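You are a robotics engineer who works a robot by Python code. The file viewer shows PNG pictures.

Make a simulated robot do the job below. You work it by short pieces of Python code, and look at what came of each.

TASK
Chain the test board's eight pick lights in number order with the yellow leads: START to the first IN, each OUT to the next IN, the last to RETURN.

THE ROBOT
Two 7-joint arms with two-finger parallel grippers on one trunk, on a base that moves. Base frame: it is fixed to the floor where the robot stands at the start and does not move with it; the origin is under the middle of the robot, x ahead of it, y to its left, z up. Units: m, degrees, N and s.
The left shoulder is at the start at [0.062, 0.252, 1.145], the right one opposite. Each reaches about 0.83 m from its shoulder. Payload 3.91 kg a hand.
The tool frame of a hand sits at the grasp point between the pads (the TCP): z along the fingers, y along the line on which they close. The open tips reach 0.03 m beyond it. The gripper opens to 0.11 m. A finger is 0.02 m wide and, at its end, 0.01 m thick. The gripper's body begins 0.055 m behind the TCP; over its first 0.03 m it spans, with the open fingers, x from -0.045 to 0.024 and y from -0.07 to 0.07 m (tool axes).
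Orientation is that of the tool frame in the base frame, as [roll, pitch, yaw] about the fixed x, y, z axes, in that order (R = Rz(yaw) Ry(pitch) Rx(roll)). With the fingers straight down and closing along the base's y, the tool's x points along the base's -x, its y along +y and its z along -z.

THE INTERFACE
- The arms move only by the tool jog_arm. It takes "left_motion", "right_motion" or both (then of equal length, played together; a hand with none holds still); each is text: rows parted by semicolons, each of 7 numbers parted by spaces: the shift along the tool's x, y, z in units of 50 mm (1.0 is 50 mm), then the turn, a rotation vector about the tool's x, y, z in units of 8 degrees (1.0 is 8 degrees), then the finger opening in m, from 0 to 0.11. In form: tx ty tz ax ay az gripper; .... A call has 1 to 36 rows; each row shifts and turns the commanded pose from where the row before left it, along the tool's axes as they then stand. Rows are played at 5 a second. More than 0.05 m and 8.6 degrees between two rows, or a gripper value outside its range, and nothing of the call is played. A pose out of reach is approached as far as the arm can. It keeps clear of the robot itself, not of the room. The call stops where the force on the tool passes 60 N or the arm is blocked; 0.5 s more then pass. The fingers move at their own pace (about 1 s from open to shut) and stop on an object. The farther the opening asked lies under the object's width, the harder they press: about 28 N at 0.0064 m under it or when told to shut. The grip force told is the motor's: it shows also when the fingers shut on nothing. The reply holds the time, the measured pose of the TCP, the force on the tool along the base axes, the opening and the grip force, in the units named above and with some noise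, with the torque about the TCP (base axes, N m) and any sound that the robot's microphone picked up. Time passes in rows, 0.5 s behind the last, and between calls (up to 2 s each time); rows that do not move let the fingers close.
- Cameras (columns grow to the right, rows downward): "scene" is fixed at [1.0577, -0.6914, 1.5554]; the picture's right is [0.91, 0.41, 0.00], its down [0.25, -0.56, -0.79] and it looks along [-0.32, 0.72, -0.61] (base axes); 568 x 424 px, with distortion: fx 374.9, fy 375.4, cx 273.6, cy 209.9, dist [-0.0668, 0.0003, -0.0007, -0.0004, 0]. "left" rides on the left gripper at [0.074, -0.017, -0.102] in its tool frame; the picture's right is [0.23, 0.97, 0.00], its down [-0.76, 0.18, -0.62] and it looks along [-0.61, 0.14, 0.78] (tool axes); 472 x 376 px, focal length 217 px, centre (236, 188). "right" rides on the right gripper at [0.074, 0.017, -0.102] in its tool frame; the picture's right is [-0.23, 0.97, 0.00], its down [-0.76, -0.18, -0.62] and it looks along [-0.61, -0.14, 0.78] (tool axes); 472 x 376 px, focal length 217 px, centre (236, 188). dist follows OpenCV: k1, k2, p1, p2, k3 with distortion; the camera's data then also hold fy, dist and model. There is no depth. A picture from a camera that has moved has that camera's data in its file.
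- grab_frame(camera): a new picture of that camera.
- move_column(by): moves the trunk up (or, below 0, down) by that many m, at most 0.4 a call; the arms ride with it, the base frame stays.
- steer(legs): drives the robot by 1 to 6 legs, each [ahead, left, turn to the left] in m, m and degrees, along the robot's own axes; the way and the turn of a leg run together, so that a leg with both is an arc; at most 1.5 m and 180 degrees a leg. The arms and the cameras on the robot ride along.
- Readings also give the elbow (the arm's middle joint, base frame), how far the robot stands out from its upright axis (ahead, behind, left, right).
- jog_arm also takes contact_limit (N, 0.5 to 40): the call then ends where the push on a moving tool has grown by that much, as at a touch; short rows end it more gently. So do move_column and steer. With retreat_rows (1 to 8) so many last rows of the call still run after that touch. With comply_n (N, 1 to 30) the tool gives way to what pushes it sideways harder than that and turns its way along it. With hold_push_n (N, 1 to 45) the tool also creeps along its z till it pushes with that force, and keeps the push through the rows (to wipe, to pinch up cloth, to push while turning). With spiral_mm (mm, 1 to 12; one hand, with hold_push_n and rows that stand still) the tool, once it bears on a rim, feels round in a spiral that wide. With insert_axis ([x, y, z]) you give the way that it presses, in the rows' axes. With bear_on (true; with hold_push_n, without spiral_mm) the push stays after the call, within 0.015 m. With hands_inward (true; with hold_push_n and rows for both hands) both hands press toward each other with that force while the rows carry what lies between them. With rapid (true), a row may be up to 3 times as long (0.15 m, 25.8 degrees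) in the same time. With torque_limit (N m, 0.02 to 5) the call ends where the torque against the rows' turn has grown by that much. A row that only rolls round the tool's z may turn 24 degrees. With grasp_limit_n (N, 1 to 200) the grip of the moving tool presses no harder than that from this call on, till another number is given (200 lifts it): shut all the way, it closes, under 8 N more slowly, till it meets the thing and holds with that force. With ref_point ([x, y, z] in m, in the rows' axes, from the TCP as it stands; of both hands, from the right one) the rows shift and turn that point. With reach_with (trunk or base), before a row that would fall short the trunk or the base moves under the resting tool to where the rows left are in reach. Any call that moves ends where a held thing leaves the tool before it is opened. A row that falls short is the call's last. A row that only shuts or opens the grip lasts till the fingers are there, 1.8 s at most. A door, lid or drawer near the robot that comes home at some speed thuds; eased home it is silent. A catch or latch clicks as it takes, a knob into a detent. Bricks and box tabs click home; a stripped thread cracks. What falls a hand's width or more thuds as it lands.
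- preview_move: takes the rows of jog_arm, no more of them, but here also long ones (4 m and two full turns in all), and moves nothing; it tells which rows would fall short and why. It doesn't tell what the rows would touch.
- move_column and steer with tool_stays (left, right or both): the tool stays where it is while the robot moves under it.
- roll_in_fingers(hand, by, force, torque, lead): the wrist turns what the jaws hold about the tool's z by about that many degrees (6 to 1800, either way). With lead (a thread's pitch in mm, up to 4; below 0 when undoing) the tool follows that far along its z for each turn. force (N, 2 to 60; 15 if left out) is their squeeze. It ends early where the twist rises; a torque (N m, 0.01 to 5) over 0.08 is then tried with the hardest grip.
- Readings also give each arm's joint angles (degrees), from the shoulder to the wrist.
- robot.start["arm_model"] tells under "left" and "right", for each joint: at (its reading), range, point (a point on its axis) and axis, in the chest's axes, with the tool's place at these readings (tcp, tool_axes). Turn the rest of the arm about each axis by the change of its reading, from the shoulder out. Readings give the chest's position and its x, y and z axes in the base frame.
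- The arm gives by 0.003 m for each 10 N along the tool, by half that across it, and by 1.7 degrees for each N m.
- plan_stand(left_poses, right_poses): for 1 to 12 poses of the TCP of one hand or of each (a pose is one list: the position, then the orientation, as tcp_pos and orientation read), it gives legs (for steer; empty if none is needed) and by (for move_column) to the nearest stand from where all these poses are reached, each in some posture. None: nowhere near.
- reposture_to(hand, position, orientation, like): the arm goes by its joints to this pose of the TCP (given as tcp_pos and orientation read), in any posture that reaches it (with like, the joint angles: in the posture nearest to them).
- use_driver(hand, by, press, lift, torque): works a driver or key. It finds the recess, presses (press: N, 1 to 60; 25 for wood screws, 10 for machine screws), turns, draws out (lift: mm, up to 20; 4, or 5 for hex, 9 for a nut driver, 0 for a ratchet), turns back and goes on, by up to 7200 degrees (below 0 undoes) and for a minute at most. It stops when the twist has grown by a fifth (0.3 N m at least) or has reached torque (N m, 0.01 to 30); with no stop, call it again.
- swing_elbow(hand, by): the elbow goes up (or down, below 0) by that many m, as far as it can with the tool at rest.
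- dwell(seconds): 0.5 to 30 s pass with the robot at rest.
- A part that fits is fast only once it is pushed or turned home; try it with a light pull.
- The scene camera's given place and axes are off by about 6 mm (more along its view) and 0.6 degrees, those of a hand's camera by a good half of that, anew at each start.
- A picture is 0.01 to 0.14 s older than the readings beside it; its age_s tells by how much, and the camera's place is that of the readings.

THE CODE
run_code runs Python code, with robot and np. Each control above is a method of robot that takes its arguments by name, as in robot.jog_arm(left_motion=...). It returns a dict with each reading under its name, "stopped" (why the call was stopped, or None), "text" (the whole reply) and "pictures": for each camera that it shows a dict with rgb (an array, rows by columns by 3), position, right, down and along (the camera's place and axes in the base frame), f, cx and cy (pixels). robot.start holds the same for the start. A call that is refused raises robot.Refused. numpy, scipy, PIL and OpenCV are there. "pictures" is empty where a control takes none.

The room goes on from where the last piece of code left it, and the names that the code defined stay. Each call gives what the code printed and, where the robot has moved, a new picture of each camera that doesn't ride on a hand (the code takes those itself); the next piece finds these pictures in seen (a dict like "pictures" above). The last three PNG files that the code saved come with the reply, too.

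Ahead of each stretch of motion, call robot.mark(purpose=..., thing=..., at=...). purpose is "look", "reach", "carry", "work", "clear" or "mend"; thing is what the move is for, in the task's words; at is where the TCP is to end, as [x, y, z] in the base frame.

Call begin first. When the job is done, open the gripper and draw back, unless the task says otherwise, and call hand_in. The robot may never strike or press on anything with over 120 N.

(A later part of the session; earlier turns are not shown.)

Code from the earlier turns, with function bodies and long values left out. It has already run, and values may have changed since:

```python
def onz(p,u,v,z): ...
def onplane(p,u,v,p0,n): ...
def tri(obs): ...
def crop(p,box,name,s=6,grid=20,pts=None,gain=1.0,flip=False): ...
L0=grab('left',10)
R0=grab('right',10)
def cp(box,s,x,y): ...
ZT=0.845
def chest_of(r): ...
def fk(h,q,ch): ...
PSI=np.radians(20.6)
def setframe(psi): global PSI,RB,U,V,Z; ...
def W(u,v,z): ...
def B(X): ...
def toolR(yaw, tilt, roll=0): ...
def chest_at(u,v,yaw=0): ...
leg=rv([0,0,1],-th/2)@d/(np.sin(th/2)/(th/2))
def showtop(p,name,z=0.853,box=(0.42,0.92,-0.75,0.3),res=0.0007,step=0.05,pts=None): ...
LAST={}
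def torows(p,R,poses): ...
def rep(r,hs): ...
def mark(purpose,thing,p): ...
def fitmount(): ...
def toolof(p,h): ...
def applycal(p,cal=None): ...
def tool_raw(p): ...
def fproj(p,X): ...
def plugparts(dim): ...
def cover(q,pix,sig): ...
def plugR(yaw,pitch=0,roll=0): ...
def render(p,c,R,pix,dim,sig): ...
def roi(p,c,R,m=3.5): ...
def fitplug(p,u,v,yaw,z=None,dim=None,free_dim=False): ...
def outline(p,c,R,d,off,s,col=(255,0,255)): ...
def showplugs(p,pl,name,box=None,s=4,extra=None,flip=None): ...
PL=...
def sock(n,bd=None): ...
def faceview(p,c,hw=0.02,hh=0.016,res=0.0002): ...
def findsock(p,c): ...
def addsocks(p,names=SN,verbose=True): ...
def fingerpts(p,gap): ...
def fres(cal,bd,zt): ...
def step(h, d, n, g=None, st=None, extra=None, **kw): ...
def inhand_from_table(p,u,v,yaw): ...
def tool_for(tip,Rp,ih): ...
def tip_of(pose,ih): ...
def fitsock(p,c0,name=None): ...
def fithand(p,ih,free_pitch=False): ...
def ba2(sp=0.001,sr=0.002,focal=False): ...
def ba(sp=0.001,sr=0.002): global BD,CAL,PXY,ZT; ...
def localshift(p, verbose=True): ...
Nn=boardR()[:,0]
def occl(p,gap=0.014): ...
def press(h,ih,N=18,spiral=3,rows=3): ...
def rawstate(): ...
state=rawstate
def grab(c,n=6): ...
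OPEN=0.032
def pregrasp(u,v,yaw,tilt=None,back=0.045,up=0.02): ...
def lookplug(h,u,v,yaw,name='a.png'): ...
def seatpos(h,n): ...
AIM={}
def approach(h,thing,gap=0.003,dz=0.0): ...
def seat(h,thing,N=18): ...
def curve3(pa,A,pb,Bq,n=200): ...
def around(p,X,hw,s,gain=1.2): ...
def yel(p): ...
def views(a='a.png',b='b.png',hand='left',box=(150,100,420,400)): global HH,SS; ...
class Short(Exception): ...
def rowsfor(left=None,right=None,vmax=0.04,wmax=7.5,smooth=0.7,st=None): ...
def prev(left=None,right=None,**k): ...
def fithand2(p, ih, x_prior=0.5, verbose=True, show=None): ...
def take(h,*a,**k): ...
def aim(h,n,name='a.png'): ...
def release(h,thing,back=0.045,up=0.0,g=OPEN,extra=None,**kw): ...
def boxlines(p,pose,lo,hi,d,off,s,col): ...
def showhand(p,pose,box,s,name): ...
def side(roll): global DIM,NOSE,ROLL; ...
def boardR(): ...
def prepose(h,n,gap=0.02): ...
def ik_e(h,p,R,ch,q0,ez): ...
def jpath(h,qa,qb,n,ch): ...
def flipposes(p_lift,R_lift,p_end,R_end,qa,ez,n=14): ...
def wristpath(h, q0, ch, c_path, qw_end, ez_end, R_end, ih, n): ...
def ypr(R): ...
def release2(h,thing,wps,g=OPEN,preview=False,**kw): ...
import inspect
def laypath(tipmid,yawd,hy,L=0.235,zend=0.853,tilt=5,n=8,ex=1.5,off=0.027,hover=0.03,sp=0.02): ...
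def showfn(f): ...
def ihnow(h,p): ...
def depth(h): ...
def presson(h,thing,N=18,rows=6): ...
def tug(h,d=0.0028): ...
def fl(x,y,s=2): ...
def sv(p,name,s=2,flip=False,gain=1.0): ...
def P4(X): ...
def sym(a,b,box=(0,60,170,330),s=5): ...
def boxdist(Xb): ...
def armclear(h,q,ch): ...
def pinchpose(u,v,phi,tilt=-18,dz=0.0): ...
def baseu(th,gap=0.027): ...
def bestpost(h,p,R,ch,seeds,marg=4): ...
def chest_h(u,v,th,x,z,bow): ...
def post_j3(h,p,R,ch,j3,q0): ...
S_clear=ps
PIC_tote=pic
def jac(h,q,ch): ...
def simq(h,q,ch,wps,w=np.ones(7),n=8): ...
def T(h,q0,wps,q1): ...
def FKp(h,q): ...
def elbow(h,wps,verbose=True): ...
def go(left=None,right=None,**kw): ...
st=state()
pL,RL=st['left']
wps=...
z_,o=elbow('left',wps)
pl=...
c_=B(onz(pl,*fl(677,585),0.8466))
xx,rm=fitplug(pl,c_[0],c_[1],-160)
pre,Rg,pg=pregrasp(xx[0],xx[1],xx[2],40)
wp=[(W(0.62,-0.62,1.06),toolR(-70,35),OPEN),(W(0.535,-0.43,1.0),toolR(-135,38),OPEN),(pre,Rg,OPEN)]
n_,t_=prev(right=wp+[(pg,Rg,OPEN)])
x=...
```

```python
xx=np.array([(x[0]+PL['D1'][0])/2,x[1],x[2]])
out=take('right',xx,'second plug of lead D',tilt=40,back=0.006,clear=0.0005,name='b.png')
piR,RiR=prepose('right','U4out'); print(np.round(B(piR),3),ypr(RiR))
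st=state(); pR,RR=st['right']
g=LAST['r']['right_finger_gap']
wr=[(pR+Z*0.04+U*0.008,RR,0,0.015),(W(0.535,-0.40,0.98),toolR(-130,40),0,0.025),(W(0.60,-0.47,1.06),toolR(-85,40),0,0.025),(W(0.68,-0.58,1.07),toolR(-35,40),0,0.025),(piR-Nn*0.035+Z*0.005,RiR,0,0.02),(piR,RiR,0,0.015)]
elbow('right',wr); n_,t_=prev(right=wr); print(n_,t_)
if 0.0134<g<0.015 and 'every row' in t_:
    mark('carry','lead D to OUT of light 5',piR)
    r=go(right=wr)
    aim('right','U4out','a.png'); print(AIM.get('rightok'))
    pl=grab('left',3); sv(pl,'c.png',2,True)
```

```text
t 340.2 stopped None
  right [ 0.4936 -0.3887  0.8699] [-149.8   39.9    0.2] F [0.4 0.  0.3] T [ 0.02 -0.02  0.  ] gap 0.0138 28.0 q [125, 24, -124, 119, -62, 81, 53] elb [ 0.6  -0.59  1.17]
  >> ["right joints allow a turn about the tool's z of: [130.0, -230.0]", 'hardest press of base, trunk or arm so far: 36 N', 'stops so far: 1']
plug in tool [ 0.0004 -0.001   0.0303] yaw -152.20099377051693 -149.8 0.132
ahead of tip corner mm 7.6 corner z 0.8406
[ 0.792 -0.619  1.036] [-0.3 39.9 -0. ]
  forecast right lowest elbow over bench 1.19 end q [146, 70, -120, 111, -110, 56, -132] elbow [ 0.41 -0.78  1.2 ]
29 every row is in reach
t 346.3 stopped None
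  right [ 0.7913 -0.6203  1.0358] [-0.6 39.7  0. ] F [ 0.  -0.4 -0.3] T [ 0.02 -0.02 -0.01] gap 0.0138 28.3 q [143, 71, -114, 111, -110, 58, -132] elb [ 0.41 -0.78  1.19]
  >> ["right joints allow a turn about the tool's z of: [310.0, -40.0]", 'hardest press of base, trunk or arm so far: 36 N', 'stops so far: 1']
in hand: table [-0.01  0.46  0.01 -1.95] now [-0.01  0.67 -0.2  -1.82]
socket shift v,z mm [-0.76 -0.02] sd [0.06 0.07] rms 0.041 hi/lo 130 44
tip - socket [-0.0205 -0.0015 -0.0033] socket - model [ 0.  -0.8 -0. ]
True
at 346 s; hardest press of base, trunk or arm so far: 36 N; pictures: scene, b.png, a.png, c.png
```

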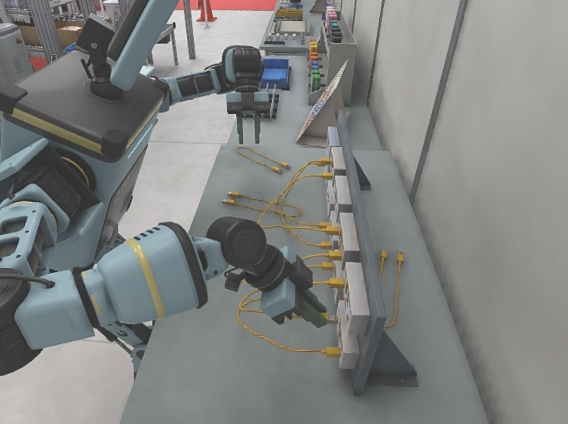

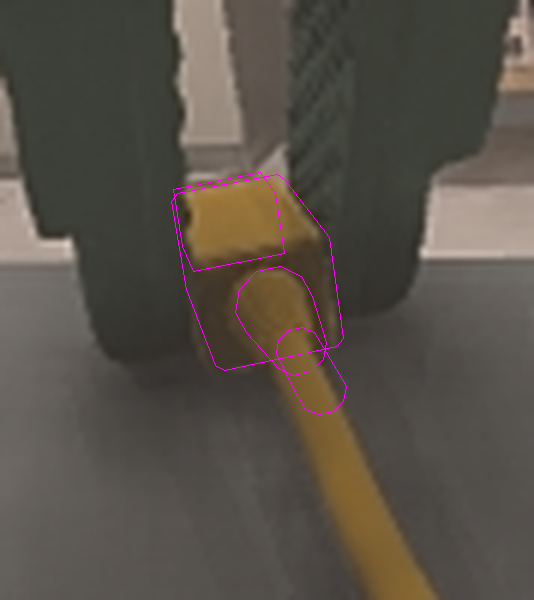

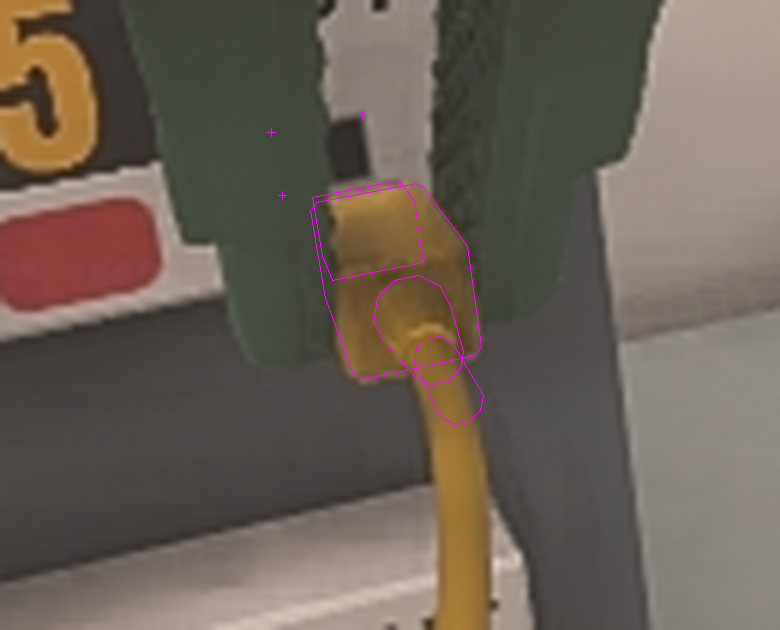

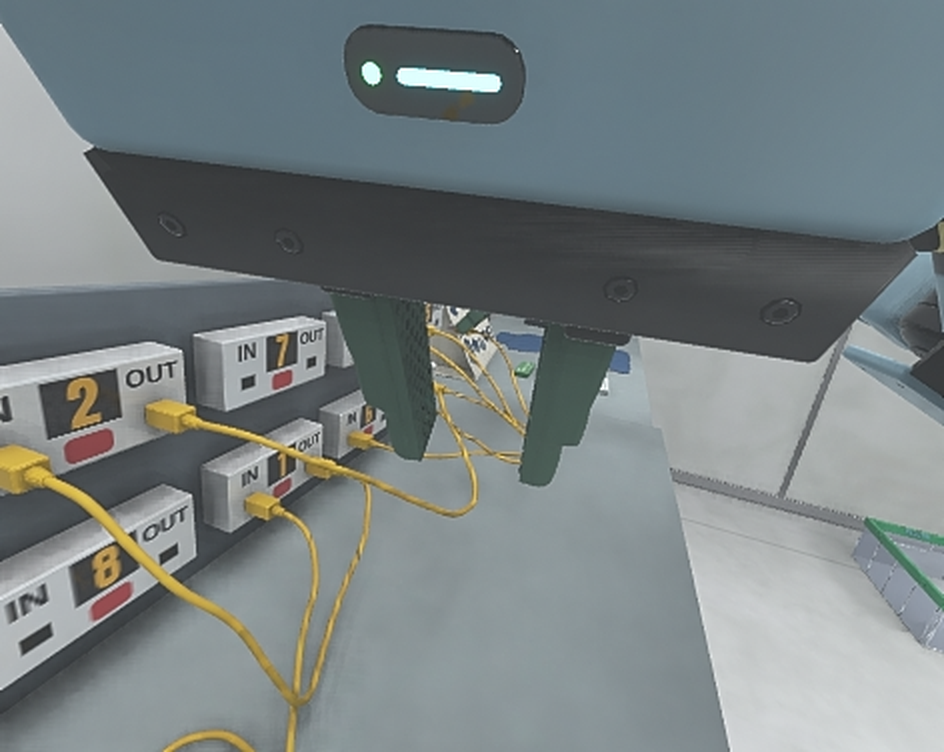

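```python
e=approach('right','lead D into OUT of light 5',dz=-0.0003)
if np.hypot(e[1],e[2])<0.002:
    ok=seat('right','lead D into OUT of light 5'); print(ok)
p=grab('right',4); sv(p,'a.png',2,True)
# tote position
A_=[(PIC_tote,*fl(676,574)),(pl,*fl(864,518))]
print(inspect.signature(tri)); showfn(tri)
```

```text
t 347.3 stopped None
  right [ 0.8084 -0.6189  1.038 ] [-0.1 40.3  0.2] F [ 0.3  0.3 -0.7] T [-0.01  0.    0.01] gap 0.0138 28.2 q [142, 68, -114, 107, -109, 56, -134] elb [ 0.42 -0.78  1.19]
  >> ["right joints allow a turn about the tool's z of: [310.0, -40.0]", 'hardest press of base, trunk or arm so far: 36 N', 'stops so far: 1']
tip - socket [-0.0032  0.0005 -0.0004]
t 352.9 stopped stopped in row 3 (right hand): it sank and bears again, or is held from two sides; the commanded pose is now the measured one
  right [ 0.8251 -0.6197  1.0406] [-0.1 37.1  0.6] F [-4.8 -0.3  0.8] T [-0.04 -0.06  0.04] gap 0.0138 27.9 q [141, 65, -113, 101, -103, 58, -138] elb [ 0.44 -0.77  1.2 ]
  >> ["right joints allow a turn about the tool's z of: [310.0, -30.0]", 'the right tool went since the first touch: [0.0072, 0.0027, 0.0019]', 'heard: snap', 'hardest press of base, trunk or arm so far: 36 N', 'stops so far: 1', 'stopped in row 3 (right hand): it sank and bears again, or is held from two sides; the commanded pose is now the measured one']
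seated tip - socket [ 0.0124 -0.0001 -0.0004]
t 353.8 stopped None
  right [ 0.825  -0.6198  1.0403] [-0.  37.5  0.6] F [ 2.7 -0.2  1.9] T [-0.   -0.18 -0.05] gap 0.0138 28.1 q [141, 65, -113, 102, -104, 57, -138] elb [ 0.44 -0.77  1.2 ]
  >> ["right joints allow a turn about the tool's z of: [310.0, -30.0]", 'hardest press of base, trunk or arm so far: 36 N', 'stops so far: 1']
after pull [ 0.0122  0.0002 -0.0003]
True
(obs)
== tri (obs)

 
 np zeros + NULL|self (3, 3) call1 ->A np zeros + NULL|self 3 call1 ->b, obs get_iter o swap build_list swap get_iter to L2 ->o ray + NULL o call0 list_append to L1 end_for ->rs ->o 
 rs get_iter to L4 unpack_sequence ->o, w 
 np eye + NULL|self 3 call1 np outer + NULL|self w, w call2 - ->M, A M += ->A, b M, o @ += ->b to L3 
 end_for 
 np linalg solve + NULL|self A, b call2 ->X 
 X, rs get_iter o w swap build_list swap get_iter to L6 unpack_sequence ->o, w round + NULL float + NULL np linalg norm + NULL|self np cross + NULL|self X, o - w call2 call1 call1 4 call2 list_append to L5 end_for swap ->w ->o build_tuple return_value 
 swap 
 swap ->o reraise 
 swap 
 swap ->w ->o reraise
at 354 s; hardest press of base, trunk or arm so far: 36 N; pictures: scene, a.png
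```

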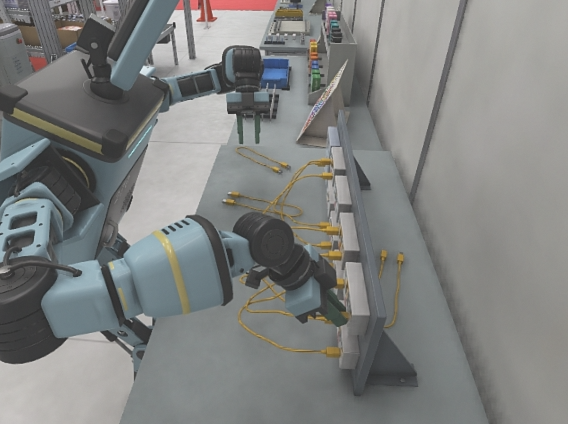

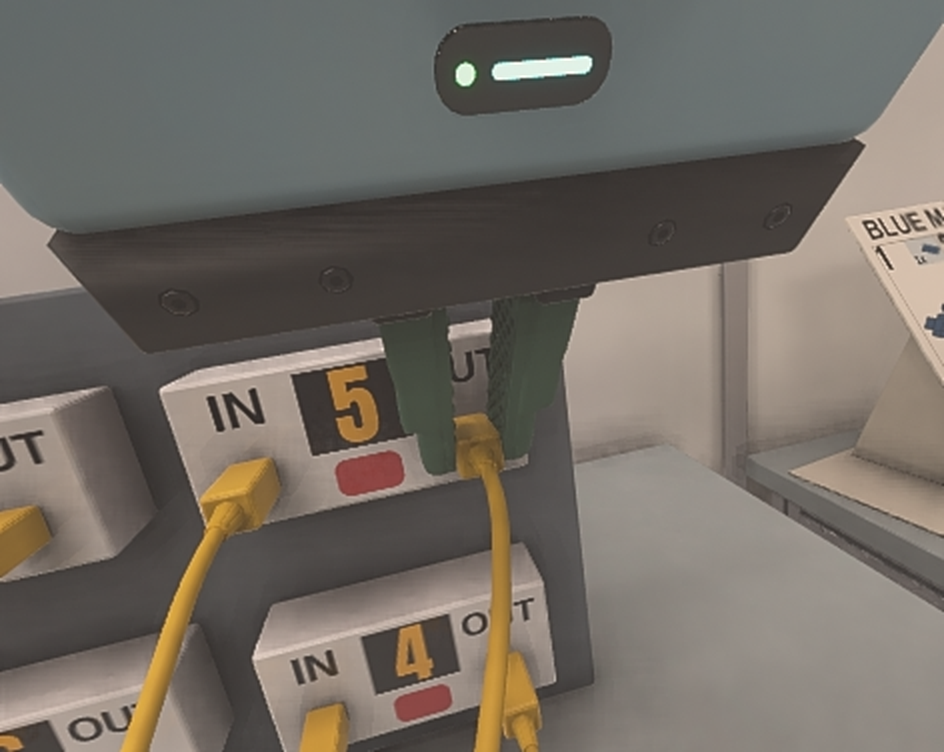

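```python
X,res=tri([(PIC_tote,*fl(676,574)),(pl,*fl(864,518))]); print('tote far-left top',np.round(B(X),2),res)
for nm,pp_,a,z_ in [('tote bottom far',pl,(852,556),0),('tote bottom near',pl,(928,650),0),('tote near top',PIC_tote,(752,643),X[2]),('tote near top2',PIC_tote,(845,655),X[2]),('bench back right',p,(667,446),ZT),('bench right edge',p,(944,633),ZT),('bench front right',pl,(661,430),ZT),('leg foot R0',R0,(597,530),0),('leg foot2',R0,(640,500),0),('leg L0',L0,(760,582),0),('front edge a',pl,(730,750),ZT),('front edge b',pl,(680,520),ZT),('corner R0',R0,(748,368),ZT)]:
    print(nm,np.round(B(onz(pp_,*fl(*a),z_)),3))
sv(grab('scene',3),'a.png',2)
```

```text
tote far-left top [-0.61 -2.08  0.24] [0.0013, 0.0013]
tote bottom far [-0.688 -2.184  0.   ]
tote bottom near [-0.696 -1.658  0.   ]
tote near top [-0.577 -1.551  0.243]
tote near top2 [-0.923 -1.565  0.243]
bench back right [ 1.126 -0.875  0.84 ]
bench right edge [ 0.857 -0.863  0.84 ]
bench front right [ 0.454 -0.868  0.84 ]
leg foot R0 [ 0.509 -0.829  0.   ]
leg foot2 [ 0.503 -1.02   0.   ]
leg L0 [ 0.504 -0.831  0.   ]
front edge a [ 0.459 -0.252  0.84 ]
front edge b [ 0.457 -0.539  0.84 ]
corner R0 [ 0.458 -0.871  0.84 ]
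at 354 s; hardest press of base, trunk or arm so far: 36 N; pictures: a.png
```

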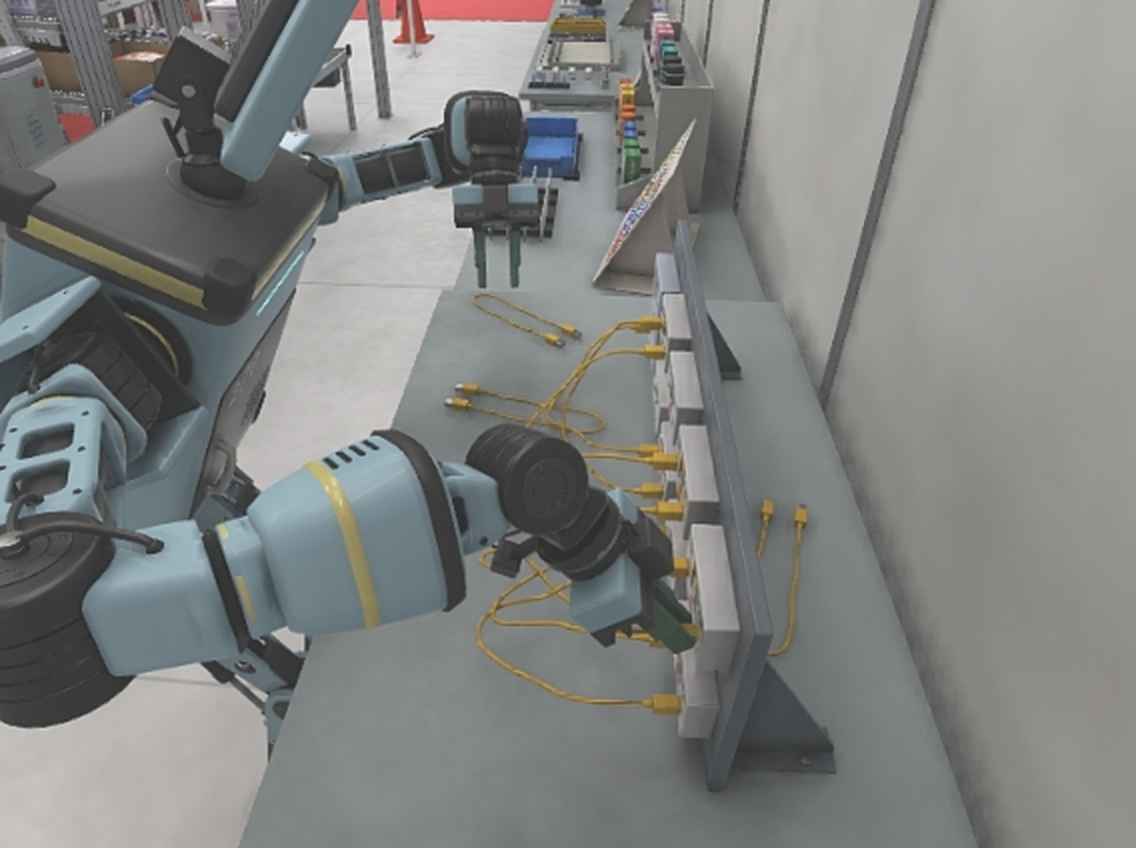

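```python
print(leg, LAST['r']['robot x, y, heading'])
def legfor(u0,v0,th0,u1,v1,th1):
    d=np.array([u1-u0,v1-v0]); t=np.radians(th1-th0); m=np.radians(th0)+t/2
    k=1 if abs(t)<1e-6 else (t/2)/np.sin(t/2)
    a=np.array([[np.cos(m),np.sin(m)],[-np.sin(m),np.cos(m)]])@d*k
    return [round(float(a[0]),4),round(float(a[1]),4),round(float(th1-th0),2)]
print(legfor(0,0,0,0.2851,-0.138,20.6))
def basepose():
    x,y,h=LAST['r']['robot x, y, heading']; b=B(np.array([x,y,0])); return b[0],b[1],h-PSI if PSI>1 else h-np.degrees(PSI)
print(basepose())
X,res=tri([(p,*fl(848,216)),(PIC_tote,*fl(228,276))]); print('sign?',np.round(B(X),2),res, np.round(B(onz(p,*fl(790,470),0.84)),2))
```

```text
[ 0.2608 -0.1958  0.    ] [0.2851, -0.138, 20.7]
[0.2572, -0.1878, 20.6]
(np.float64(0.21831642615933247), np.float64(-0.22948626989215884), np.float64(0.09999999999999787))
sign? [ 1.02 -0.99  1.05] [0.0185, 0.0185] [ 1.03 -0.94  0.84]
at 354 s; hardest press of base, trunk or arm so far: 36 N; pictures: none, as the robot has not moved
```

```python
st=state(); pR,RR=st['right']
Rpre=toolR(-85,-28)
wps=[(pR-RR[:,2]*0.05,RR,OPEN,0.02),(W(0.785,-0.615,1.14),toolR(-40,10),OPEN),(W(0.775,-0.605,1.19),Rpre,0.024)]
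z_,o=elbow('right',wps); print(prev(right=wps))
q1=o[-1][0]
TH,BU,BV=45,0.305,-0.64
chF=chest_at(BU,BV,TH)
p1,R1,_=fk('right',q1,chF); print('after the drive',np.round(B(p1),3),ypr(R1))
pp,Rp_=pinchpose(0.962,-0.512,-40,-28)
o2=simq('right',q1,chF,[(pp+Z*0.2,Rp_),(pp,Rp_)])
for q_,e_ in o2[::3]+[o2[-1]]:
    c=armclear('right',q_,chF); print(np.round(q_).astype(int),np.round(e_,2),'clear %.3f cam %.3f'%c[:2],np.round(c[3],3))
```

```text
forecast right lowest elbow over bench 1.20 end q [147, 50, -105, 60, -49, 103, -77] elbow [ 0.49 -0.72  1.26]
(20, 'every row is in reach')
after the drive [ 0.962 -0.516  1.198] [-40.3 -28.    0.4]
[ 146   51 -105   62  -49  101  -77] [ 0.84 -0.8   1.26] clear 0.160 cam 0.205 [ 1.03  -0.574  1.35 ]
[ 143   54 -106   67  -50   96  -78] [ 0.85 -0.81  1.24] clear 0.142 cam 0.160 [ 1.032 -0.573  1.302]
[ 139   56 -107   71  -51   91  -80] [ 0.85 -0.82  1.22] clear 0.112 cam 0.118 [ 1.034 -0.573  1.255]
[ 134   57 -108   73  -52   86  -82] [ 0.85 -0.82  1.2 ] clear 0.083 cam 0.080 [ 1.034 -0.573  1.208]
[ 130   58 -109   74  -53   81  -84] [ 0.85 -0.82  1.19] clear 0.057 cam 0.054 [ 1.034 -0.573  1.162]
[ 125   58 -110   74  -53   76  -86] [ 0.86 -0.82  1.17] clear 0.036 cam 0.049 [ 1.034 -0.573  1.116]
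[ 120   56 -111   73  -53   71  -89] [ 0.86 -0.81  1.15] clear 0.023 cam 0.049 [ 1.034 -0.573  1.07 ]
[ 117   55 -111   71  -53   69  -92] [ 0.86 -0.81  1.14] clear 0.020 cam 0.049 [ 1.034 -0.573  1.039]
at 354 s; hardest press of base, trunk or arm so far: 36 N; pictures: scene
```

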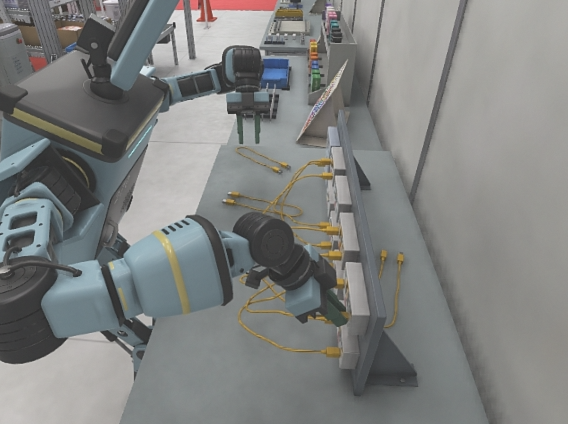

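```python
release2('right','lead D',wps)
mark('reach','lead I behind the board',pp)
u0,v0,t0=basepose()
lg=legfor(u0,v0,t0,0.272,-0.635,45); print(lg)
r=robot.steer(legs=[lg]); LAST['r']=r; rep(r,['left','right']); print(basepose(), r['stopped'], np.round(B(r['chest position']),3))
ps=grab('scene',3); sv(ps,'a.png',2)
pr=grab('right',3); sv(pr,'b.png',2,True)
```

```text
t 358.7 stopped None
  right [ 0.7761 -0.6035  1.1891] [-85.1 -28.   -0.5] F [ 0.1  0.3 -0.1] T [ 0.02 -0.01  0.03] gap 0.0238 0.0 q [146, 49, -103, 60, -50, 104, -77] elb [ 0.49 -0.71  1.26]
  >> ["right joints allow a turn about the tool's z of: [260.0, -100.0]", 'hardest press of base, trunk or arm so far: 36 N', 'stops so far: 1']
[-0.1083, -0.4056, 45.0]
t 363.2 stopped None
  left [ 0.4722 -0.2501  1.1028] [-36.9  34.7  -0.2] F [0.4 0.9 0.1] T [0.02 0.02 0.  ] gap 0.0321 0.1 q [108, 51, -58, 124, 106, -80, -8] elb [ 0.13 -0.08  1.13]
  right [ 0.9327 -0.5014  1.1904] [-39.9 -27.8  -0.4] F [ 0.6  0.1 -0.5] T [ 0.02 -0.03 -0.01] gap 0.0238 0.1 q [146, 49, -103, 59, -50, 104, -77] elb [ 0.81 -0.78  1.26]
  >> ['hardest press of base, trunk or arm so far: 36 N', 'stops so far: 1']
(np.float64(0.27363600848024583), np.float64(-0.6336953170593885), np.float64(45.300000000000004)) None [ 0.306 -0.602  1.152]
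at 363 s; hardest press of base, trunk or arm so far: 36 N; pictures: scene, a.png, b.png
```

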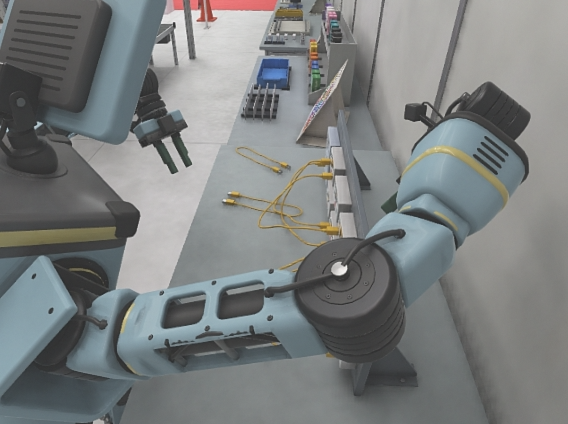

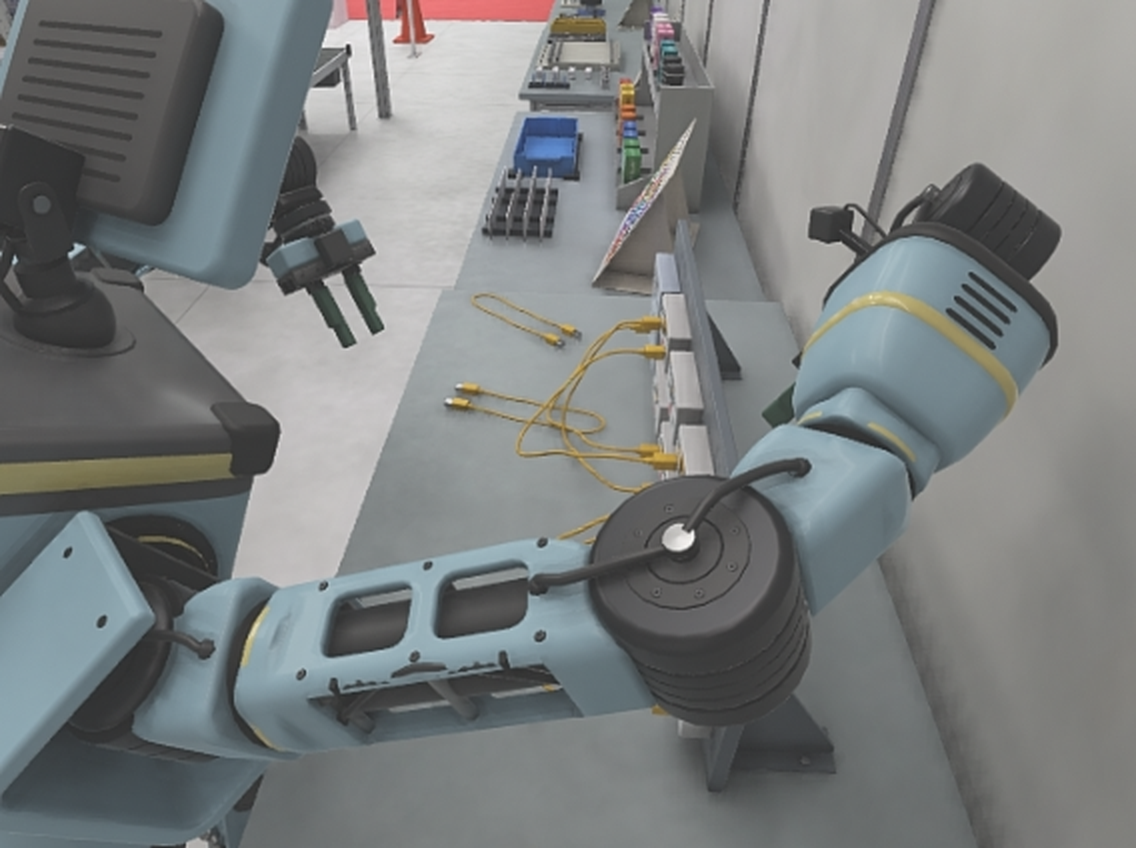

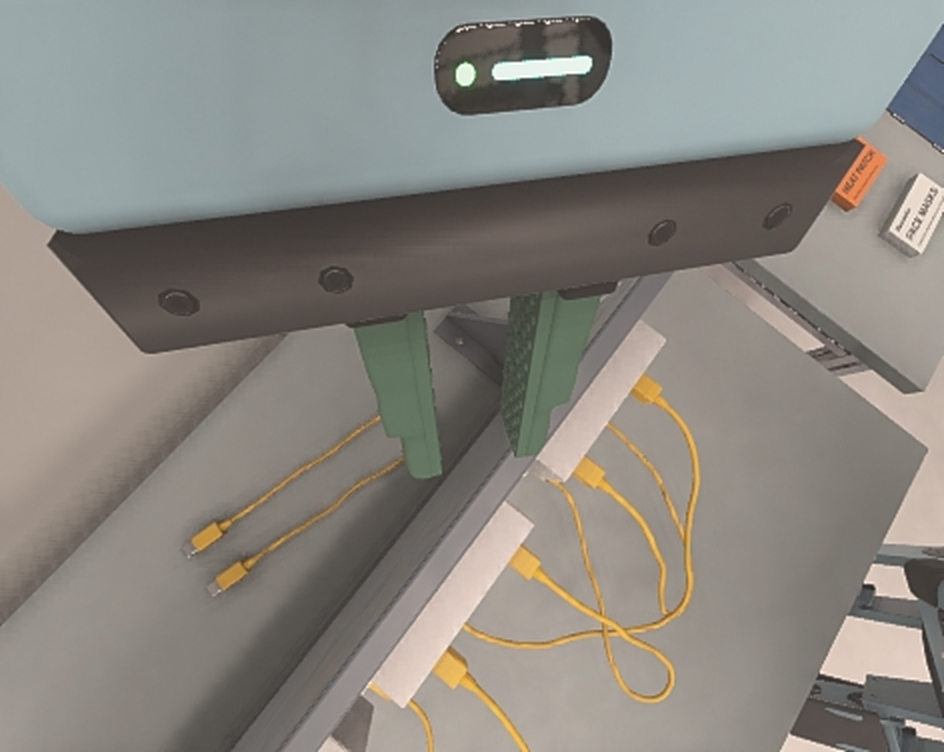

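```python
u0,v0,t0=basepose()
lg=legfor(u0,v0,t0,0.304,-0.642,t0); print(lg)
r=robot.steer(legs=[lg]); LAST['r']=r; rep(r,['right']); print(basepose(), r['stopped'], np.round(B(r['chest position']),3))
pr=grab('right',4); sv(pr,'b.png',2,True)
showtop(pr,'a.png',z=0.842,box=(0.86,1.14,-0.70,-0.22),res=0.0005)
```

```text
[0.0155, -0.0274, 0.0]
t 365.0 stopped stopped in leg 1: the robot was blocked (the scanner: something stands in the base's way); the commanded pose is now the measured one
  right [ 0.9327 -0.5012  1.1904] [-39.8 -27.8  -0.5] F [-0.1  0.1 -0.3] T [ 0.01 -0.01  0.02] gap 0.0238 0.0 q [146, 49, -103, 59, -50, 104, -77] elb [ 0.81 -0.78  1.26]
  >> ['hardest press of base, trunk or arm so far: 36 N', 'stops so far: 2', "stopped in leg 1: the robot was blocked (the scanner: something stands in the base's way); the commanded pose is now the measured one"]
(np.float64(0.27369443026897927), np.float64(-0.6338241071778029), np.float64(45.300000000000004)) stopped in leg 1: the robot was blocked (the scanner: something stands in the base's way); the commanded pose is now the measured one [ 0.306 -0.602  1.152]
at 365 s; hardest press of base, trunk or arm so far: 36 N; pictures: scene, b.png, a.png
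```

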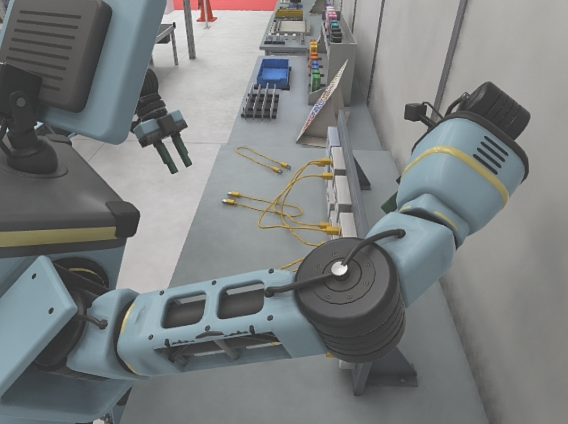

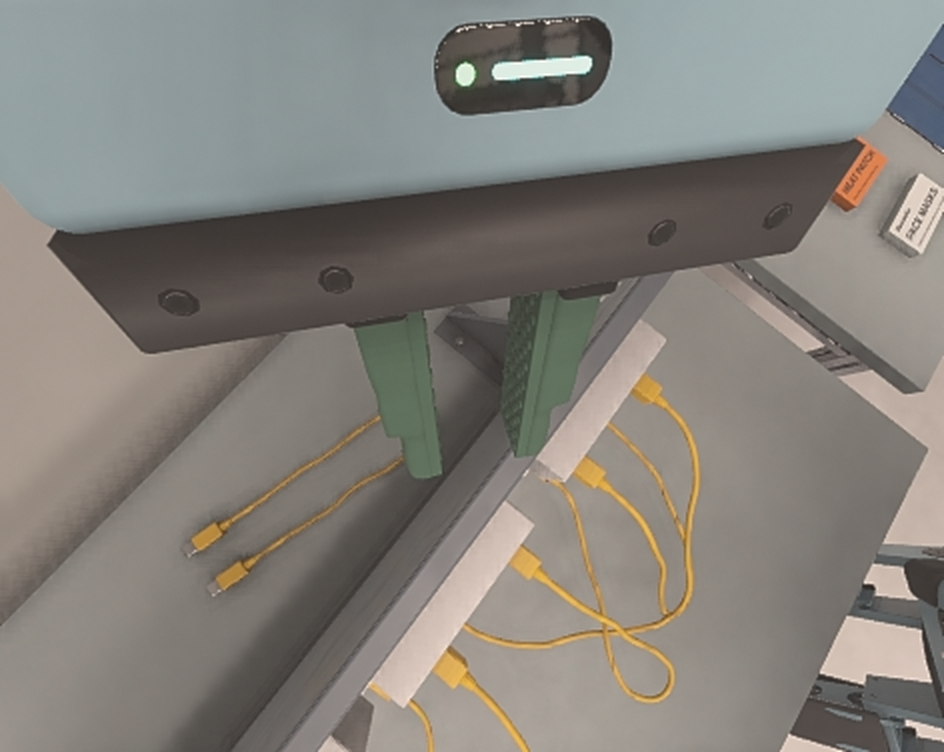

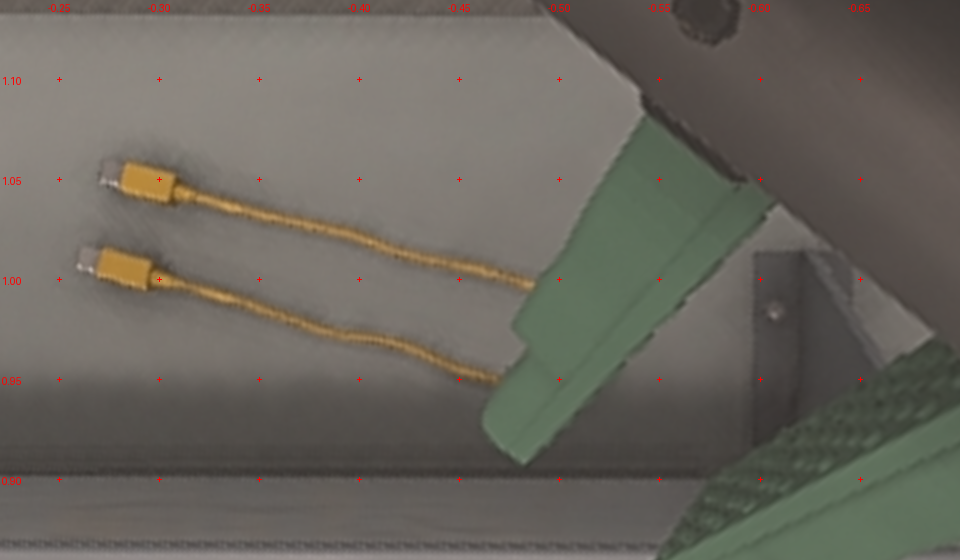

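```python
print(np.round(B(pr['position']),3))
crop(pr,(110,0,370,250),'a.png',s=4,grid=20,flip=True,gain=1.3)
crop(S_clear,(340,290,430,400),'b.png',s=8,grid=20,gain=1.3)
ch=chest_of(LAST['r']); qn=np.array(LAST['r']['right_joint angles'])
for (pu,pv,phi,tl) in [(0.962,-0.512,-40,-28),(0.962,-0.512,-50,-33),(0.962,-0.512,-55,-38),(0.97,-0.512,-30,-28),(0.97,-0.512,-45,-35),(0.99,-0.49,-90,-30),(0.99,-0.49,-70,-35),(0.99,-0.49,-100,-40)]:
    pp,Rp_=pinchpose(pu,pv,phi,tl); s_=''
    for j3 in (-140,-125,-110,-95):
        qq,e=post_j3('right',pp,Rp_,ch,j3,qn); c=armclear('right',qq,ch); s_+=' %6.3f%s'%(c[0],'*' if e>0.05 else ' ')
    print(pu,pv,phi,tl,s_,'cam',round(c[1],3),np.round(qq),np.round(c[3],3),np.round(c[2],3))
```

```text
[ 0.931 -0.475  1.314]
0.962 -0.512 -40 -28   0.004   0.002   0.003   0.003  cam 0.049 [107.  55. -95.  62. -60.  77. -94.] [ 1.034 -0.573  1.039] [ 0.829 -0.792  1.108]
0.962 -0.512 -50 -33   0.007   0.009   0.011   0.012  cam 0.061 [106.  58. -95.  65. -55.  71. -88.] [ 1.034 -0.597  1.03 ] [ 0.827 -0.813  1.106]
0.962 -0.512 -55 -38   0.013   0.017   0.019   0.019  cam 0.07 [105.  60. -95.  65. -49.  68. -88.] [ 1.035 -0.616  1.019] [ 0.824 -0.825  1.103]
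0.97 -0.512 -30 -28   0.003  -0.003  -0.005  -0.003  cam 0.053 [ 107.   50.  -95.   53.  -60.   84. -106.] [ 1.052 -0.559  1.039] [ 0.83  -0.763  1.105]
0.97 -0.512 -45 -35   0.010   0.012   0.015   0.016  cam 0.072 [106.  55. -95.  56. -51.  77. -97.] [ 1.053 -0.595  1.026] [ 0.828 -0.792  1.102]
0.99 -0.49 -90 -30  -0.013  -0.012  -0.011  -0.012  cam 0.092 [106.  63. -95.  79. -74.  50. -37.] [ 0.99  -0.591  1.035] [ 0.822 -0.839  1.111]
0.99 -0.49 -70 -35   0.007   0.010   0.011   0.011  cam 0.093 [106.  59. -95.  66. -55.  59. -71.] [ 1.03  -0.601  1.026] [ 0.826 -0.818  1.105]
0.99 -0.49 -100 -40  -0.020  -0.019  -0.019  -0.019  cam 0.088 [103.  69. -95.  87. -76.  35. -27.] [ 0.967 -0.622  1.015] [ 0.813 -0.872  1.108]
at 365 s; hardest press of base, trunk or arm so far: 36 N; pictures: a.png, b.png
```

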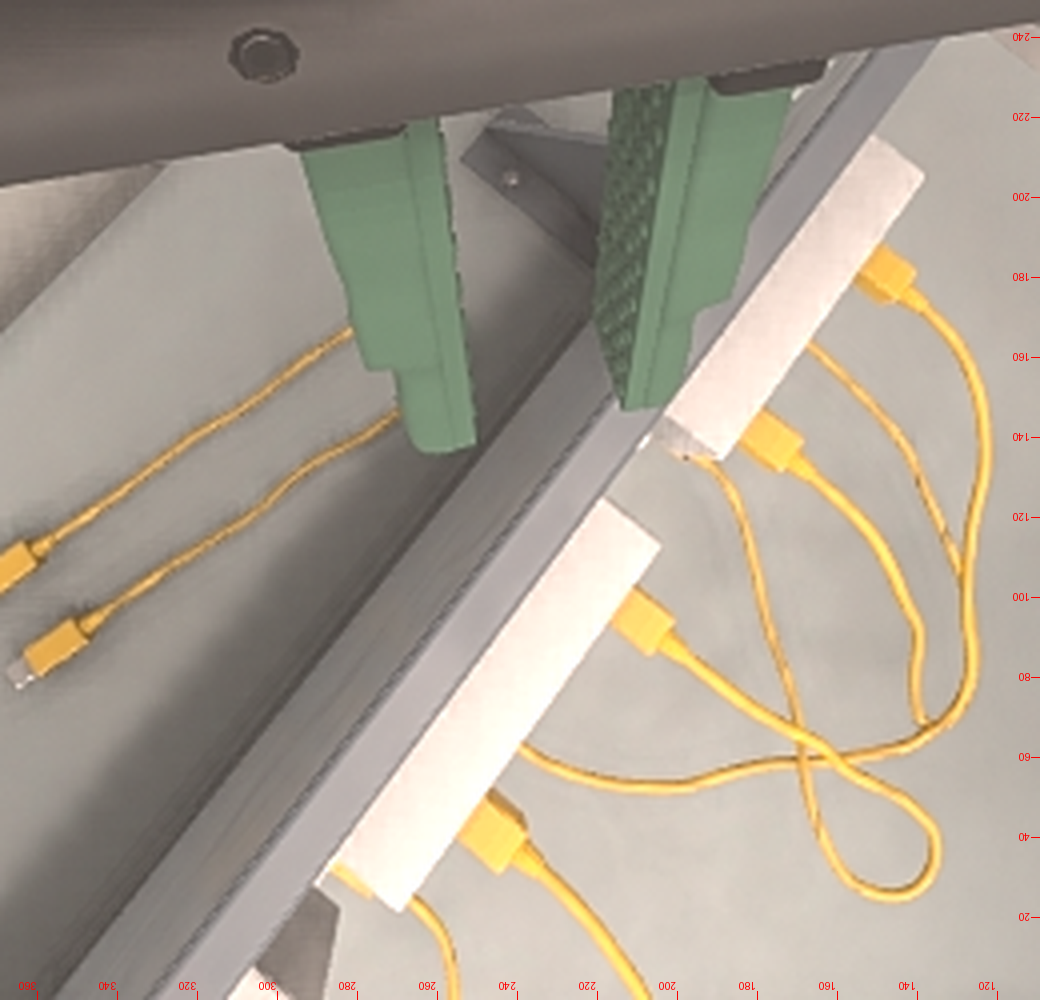

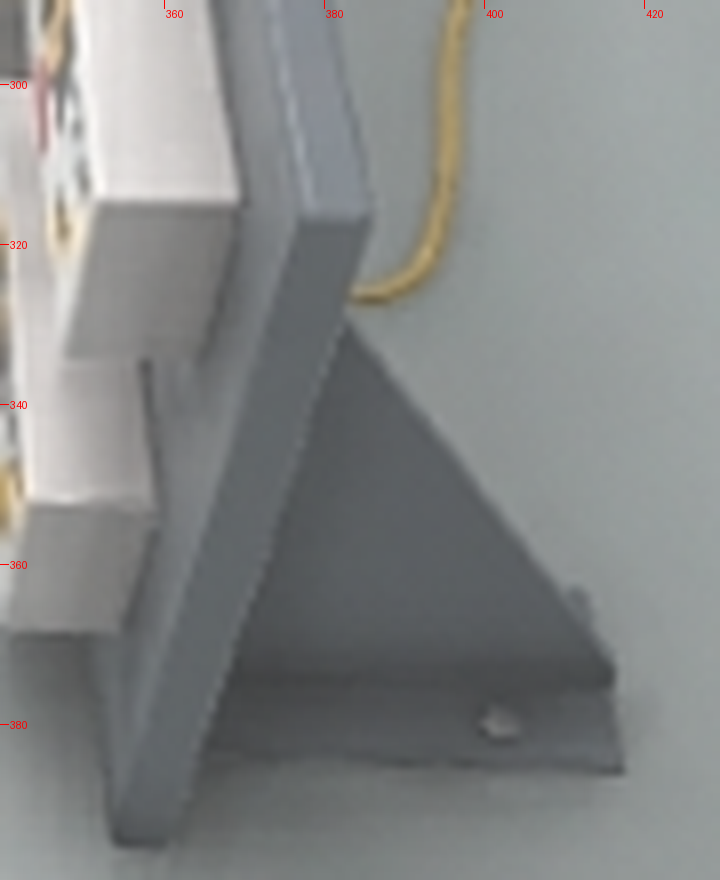

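```python
bx=(340,290,430,400)
fb=B(onz(S_clear,*cp(bx,8,115,845),ZT)); rb_=B(onz(S_clear,*cp(bx,8,172,845),ZT)); print(fb,rb_)
for a in [(303,218),(372,215)]:
    print('top',B(onplane(S_clear,*cp(bx,8,*a),W(0,rb_[1],0),V)))
print('gusset top',B(onplane(S_clear,*cp(bx,8,350,320),W(0,-0.625,0),V)),'gusset toe',B(onz(S_clear,*cp(bx,8,613,685),ZT+0.003)))
def flc(box,s,x,y): return (box[2]-x/s-0.5,box[3]-y/s-0.5)
bx2=(110,0,370,250)
for a in [(60,1000),(345,712),(610,400),(870,55)]:
    print('rear top edge',[np.round(B(onz(pr,*flc(bx2,4,*a),z_)),3) for z_ in (1.085,1.095)])
for a in [(20,965),(585,322)]: print('rear foot',B(onz(pr,*flc(bx2,4,*a),ZT)))
for a in [(160,990),(640,450)]: print('front top',B(onz(pr,*flc(bx2,4,*a),1.09)))
```

```text
[ 0.8878 -0.67    0.8399] [ 0.9016 -0.6694  0.8399]
top [ 0.8864 -0.6694  1.0862]
top [ 0.8989 -0.6694  1.088 ]
gusset top [ 0.9211 -0.625   0.992 ] gusset toe [ 1.017  -0.6253  0.8429]
rear top edge [array([ 0.916, -0.33 ,  1.085]), array([ 0.916, -0.337,  1.095])]
rear top edge [array([ 0.905, -0.411,  1.085]), array([ 0.906, -0.414,  1.095])]
rear top edge [array([ 0.899, -0.509,  1.085]), array([ 0.9  , -0.508,  1.095])]
rear top edge [array([ 0.899, -0.639,  1.085]), array([ 0.901, -0.632,  1.095])]
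rear foot [ 0.9235 -0.1754  0.8399]
rear foot [ 0.902  -0.5702  0.8399]
front top [ 0.9004 -0.3468  1.09  ]
front top [ 0.886  -0.5033  1.09  ]
at 365 s; hardest press of base, trunk or arm so far: 36 N; pictures: none, as the robot has not moved
```

```python
def boxdist(Xb):
    lo=np.array([0.885,-0.671,0.84]); hi=np.array([0.902,0.105,1.09])
    return np.linalg.norm(np.maximum(np.maximum(lo-Xb,Xb-hi),0))
def gusset(Xb):
    a=np.array([0.902,1.022]); b=np.array([1.02,0.843]); n=np.array([a[1]-b[1],b[0]-a[0]]); n/=np.linalg.norm(n)
    d1=max((np.array([Xb[0],Xb[2]])-a)@n,0); d2=max(abs(Xb[1]+0.625)-0.004,0)
    return np.hypot(d1,d2)
def handclear(p,R):
    P_=[(x_,y_,z_) for x_ in (-0.026,0.026) for y_ in (-0.056,0,0.056) for z_ in (-0.055,-0.095)]+[(-0.046,y_,z_) for y_ in (-0.016,0.016) for z_ in (-0.055,-0.088)]
    Xs=[B(p+R@np.array(a)) for a in P_]; c=[min(boxdist(X),gusset(X)) for X in Xs]
    for z_,r_ in ((-0.11,0.04),(-0.14,0.04),(-0.19,0.06)):
        X=B(p+R@np.array([0,0,z_])); c.append(min(boxdist(X),gusset(X))-r_)
    return min(c)
res=[]
for pu,pv in [(0.962,-0.512),(0.975,-0.511)]:
 for phi in (-45,-55,-65):
  for tl in (-30,-35,-40,-45):
    pp,Rp_=pinchpose(pu,pv,phi,tl)
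    qq,e=post_j3('right',pp,Rp_,ch,-108,qn); c=armclear('right',qq,ch)
    print(pu,phi,tl,'arm %.3f%s hand %.3f'%(c[0],'*' if e>0.05 else ' ',handclear(pp,Rp_)),np.round(qq),np.round(c[3],3))
```

```text
0.962 -45 -30 arm 0.001  hand 0.023 [ 114.   56. -108.   63.  -50.   71.  -93.] [ 1.034 -0.584  1.035]
0.962 -45 -35 arm 0.008  hand 0.020 [ 113.   55. -108.   60.  -44.   73.  -98.] [ 1.045 -0.595  1.026]
0.962 -45 -40 arm 0.015  hand 0.019 [ 111.   54. -108.   55.  -38.   75. -103.] [ 1.057 -0.607  1.015]
0.962 -45 -45 arm 0.020  hand 0.018 [ 109.   53. -108.   50.  -32.   78. -108.] [ 1.067 -0.617  1.002]
0.962 -55 -30 arm -0.000  hand 0.015 [ 115.   59. -108.   70.  -52.   64.  -82.] [ 1.02  -0.595  1.035]
0.962 -55 -35 arm 0.008  hand 0.008 [ 113.   59. -108.   67.  -46.   64.  -88.] [ 1.03  -0.609  1.026]
0.962 -55 -40 arm 0.016  hand 0.003 [ 112.   59. -108.   64.  -39.   65.  -93.] [ 1.039 -0.622  1.015]
0.962 -55 -45 arm 0.024  hand 0.002 [ 110.   59. -108.   61.  -32.   67.  -99.] [ 1.047 -0.634  1.002]
0.962 -65 -30 arm -0.006  hand 0.014 [ 115.   62. -108.   75.  -56.   58.  -70.] [ 1.005 -0.604  1.035]
0.962 -65 -35 arm 0.002  hand 0.008 [ 114.   63. -108.   74.  -49.   57.  -76.] [ 1.012 -0.619  1.026]
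0.962 -65 -40 arm 0.011  hand 0.001 [ 112.   64. -108.   72.  -42.   56.  -83.] [ 1.019 -0.633  1.015]
0.962 -65 -45 arm 0.019  hand 0.000 [ 110.   64. -108.   70.  -34.   56.  -89.] [ 1.025 -0.647  1.002]
0.975 -45 -30 arm 0.004  hand 0.031 [ 114.   53. -108.   58.  -49.   73.  -96.] [ 1.047 -0.583  1.035]
0.975 -45 -35 arm 0.010  hand 0.027 [ 112.   53. -108.   54.  -43.   75. -101.] [ 1.058 -0.594  1.026]
0.975 -45 -40 arm 0.015  hand 0.023 [ 110.   52. -108.   49.  -36.   78. -106.] [ 1.07  -0.606  1.015]
0.975 -45 -45 arm 0.017  hand 0.020 [ 108.   50. -108.   43.  -30.   82. -110.] [ 1.08  -0.616  1.002]
0.975 -55 -30 arm 0.004  hand 0.021 [ 114.   57. -108.   65.  -51.   66.  -85.] [ 1.033 -0.594  1.035]
0.975 -55 -35 arm 0.013  hand 0.017 [ 113.   57. -108.   62.  -44.   66.  -90.] [ 1.043 -0.608  1.026]
0.975 -55 -40 arm 0.020  hand 0.014 [ 111.   57. -108.   59.  -37.   68.  -96.] [ 1.052 -0.621  1.015]
0.975 -55 -45 arm 0.027  hand 0.013 [ 109.   57. -108.   55.  -31.   70. -101.] [ 1.06  -0.633  1.002]
0.975 -65 -30 arm 0.001  hand 0.017 [ 115.   61. -108.   71.  -54.   59.  -73.] [ 1.018 -0.603  1.035]
0.975 -65 -35 arm 0.009  hand 0.009 [ 113.   61. -108.   70.  -47.   58.  -79.] [ 1.025 -0.618  1.026]
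0.975 -65 -40 arm 0.017  hand 0.002 [ 112.   62. -108.   68.  -40.   58.  -85.] [ 1.032 -0.632  1.015]
0.975 -65 -45 arm 0.025  hand 0.000 [ 110.   62. -108.   65.  -33.   59.  -91.] [ 1.038 -0.646  1.002]
at 365 s; hardest press of base, trunk or arm so far: 36 N; pictures: none, as the robot has not moved
```

```python
u0,v0,t0=basepose()
for bu,bv,th in [(u0,v0,t0),(0.302,-0.595,45.3),(0.302,-0.58,45.3),(0.29,-0.60,58)]:
    ch_=chest_at(bu,bv,th); best=[]
    for pu,pv in [(0.972,-0.513)]:
     for phi in (-35,-45,-55):
      for tl in (-28,-34,-40,-45):
        pp,Rp_=pinchpose(pu,pv,phi,tl)
        qq,e=post_j3('right',pp,Rp_,ch_,-110,qn); c=armclear('right',qq,ch_)
        qq2,e2=post_j3('right',pp,Rp_,ch_,-130,qn); c2=armclear('right',qq2,ch_)
        best.append((round(min(c[0],handclear(pp,Rp_)),3),round(c[0],3),round(c2[0],3),phi,tl,round(c[3][0],3)))
    t_=np.radians(th); d_=np.array([0.485-bu,-0.81-bv])
    print(round(bu,3),round(bv,3),th,'leg in body',np.round([d_@[np.cos(t_),np.sin(t_)],d_@[-np.sin(t_),np.cos(t_)]],3))
    for b_ in sorted(best)[::-1][:5]: print('    ',[float(z) for z in b_])
```

```text
0.274 -0.634 45.300000000000004 leg in body [ 0.023 -0.274]
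     [0.017, 0.017, 0.009, -45.0, -45.0, 1.077]
     [0.014, 0.014, 0.009, -45.0, -40.0, 1.067]
     [0.011, 0.019, 0.016, -55.0, -40.0, 1.049]
     [0.01, 0.026, 0.023, -55.0, -45.0, 1.057]
     [0.01, 0.01, 0.007, -55.0, -34.0, 1.038]
0.302 -0.595 45.3 leg in body [-0.024 -0.281]
     [0.022, 0.023, 0.016, -35.0, -45.0, 1.094]
     [0.022, 0.022, 0.02, -45.0, -34.0, 1.053]
     [0.022, 0.022, 0.019, -35.0, -40.0, 1.082]
     [0.021, 0.03, 0.028, -45.0, -40.0, 1.067]
     [0.019, 0.019, 0.018, -35.0, -34.0, 1.066]
0.302 -0.58 45.3 leg in body [-0.035 -0.292]
     [0.021, 0.028, 0.026, -45.0, -40.0, 1.067]
     [0.02, 0.02, 0.019, -45.0, -34.0, 1.053]
     [0.02, 0.02, 0.017, -35.0, -40.0, 1.082]
     [0.02, 0.02, 0.015, -35.0, -45.0, 1.094]
     [0.018, 0.034, 0.03, -45.0, -45.0, 1.077]
0.29 -0.6 58 leg in body [-0.075 -0.277]
     [0.023, 0.023, 0.022, -35.0, -40.0, 1.082]
     [0.022, 0.024, 0.022, -35.0, -45.0, 1.094]
     [0.021, 0.029, 0.029, -45.0, -40.0, 1.067]
     [0.02, 0.02, 0.02, -35.0, -34.0, 1.066]
     [0.02, 0.02, 0.02, -45.0, -34.0, 1.053]
at 365 s; hardest press of base, trunk or arm so far: 36 N; pictures: none, as the robot has not moved
```

```python
lg=legfor(u0,v0,t0,0.301,-0.585,t0); print(lg)
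mark('reach','lead I behind the board',pinchpose(0.972,-0.513,-45,-38)[0])
r=robot.steer(legs=[lg]); LAST['r']=r; rep(r,['right']); print(basepose(), r['stopped'], np.round(B(r['chest position']),3))
pr=grab('right',4); sv(pr,'b.png',2,True)
showtop(pr,'a.png',z=0.842,box=(0.86,1.14,-0.70,-0.22),res=0.0005)
```

```text
[0.0539, 0.0149, 0.0]
t 366.6 stopped None
  right [ 0.9602 -0.4535  1.191 ] [-39.9 -27.8  -0.4] F [-0.7 -0.5  0.3] T [ 0.02 -0.02 -0.01] gap 0.0238 0.1 q [146, 49, -103, 59, -50, 104, -77] elb [ 0.84 -0.73  1.26]
  >> ['hardest press of base, trunk or arm so far: 36 N', 'stops so far: 2']
(np.float64(0.3047981840397775), np.float64(-0.580348444476294), np.float64(45.300000000000004)) None [ 0.331 -0.553  1.153]
at 367 s; hardest press of base, trunk or arm so far: 36 N; pictures: scene, b.png, a.png
```

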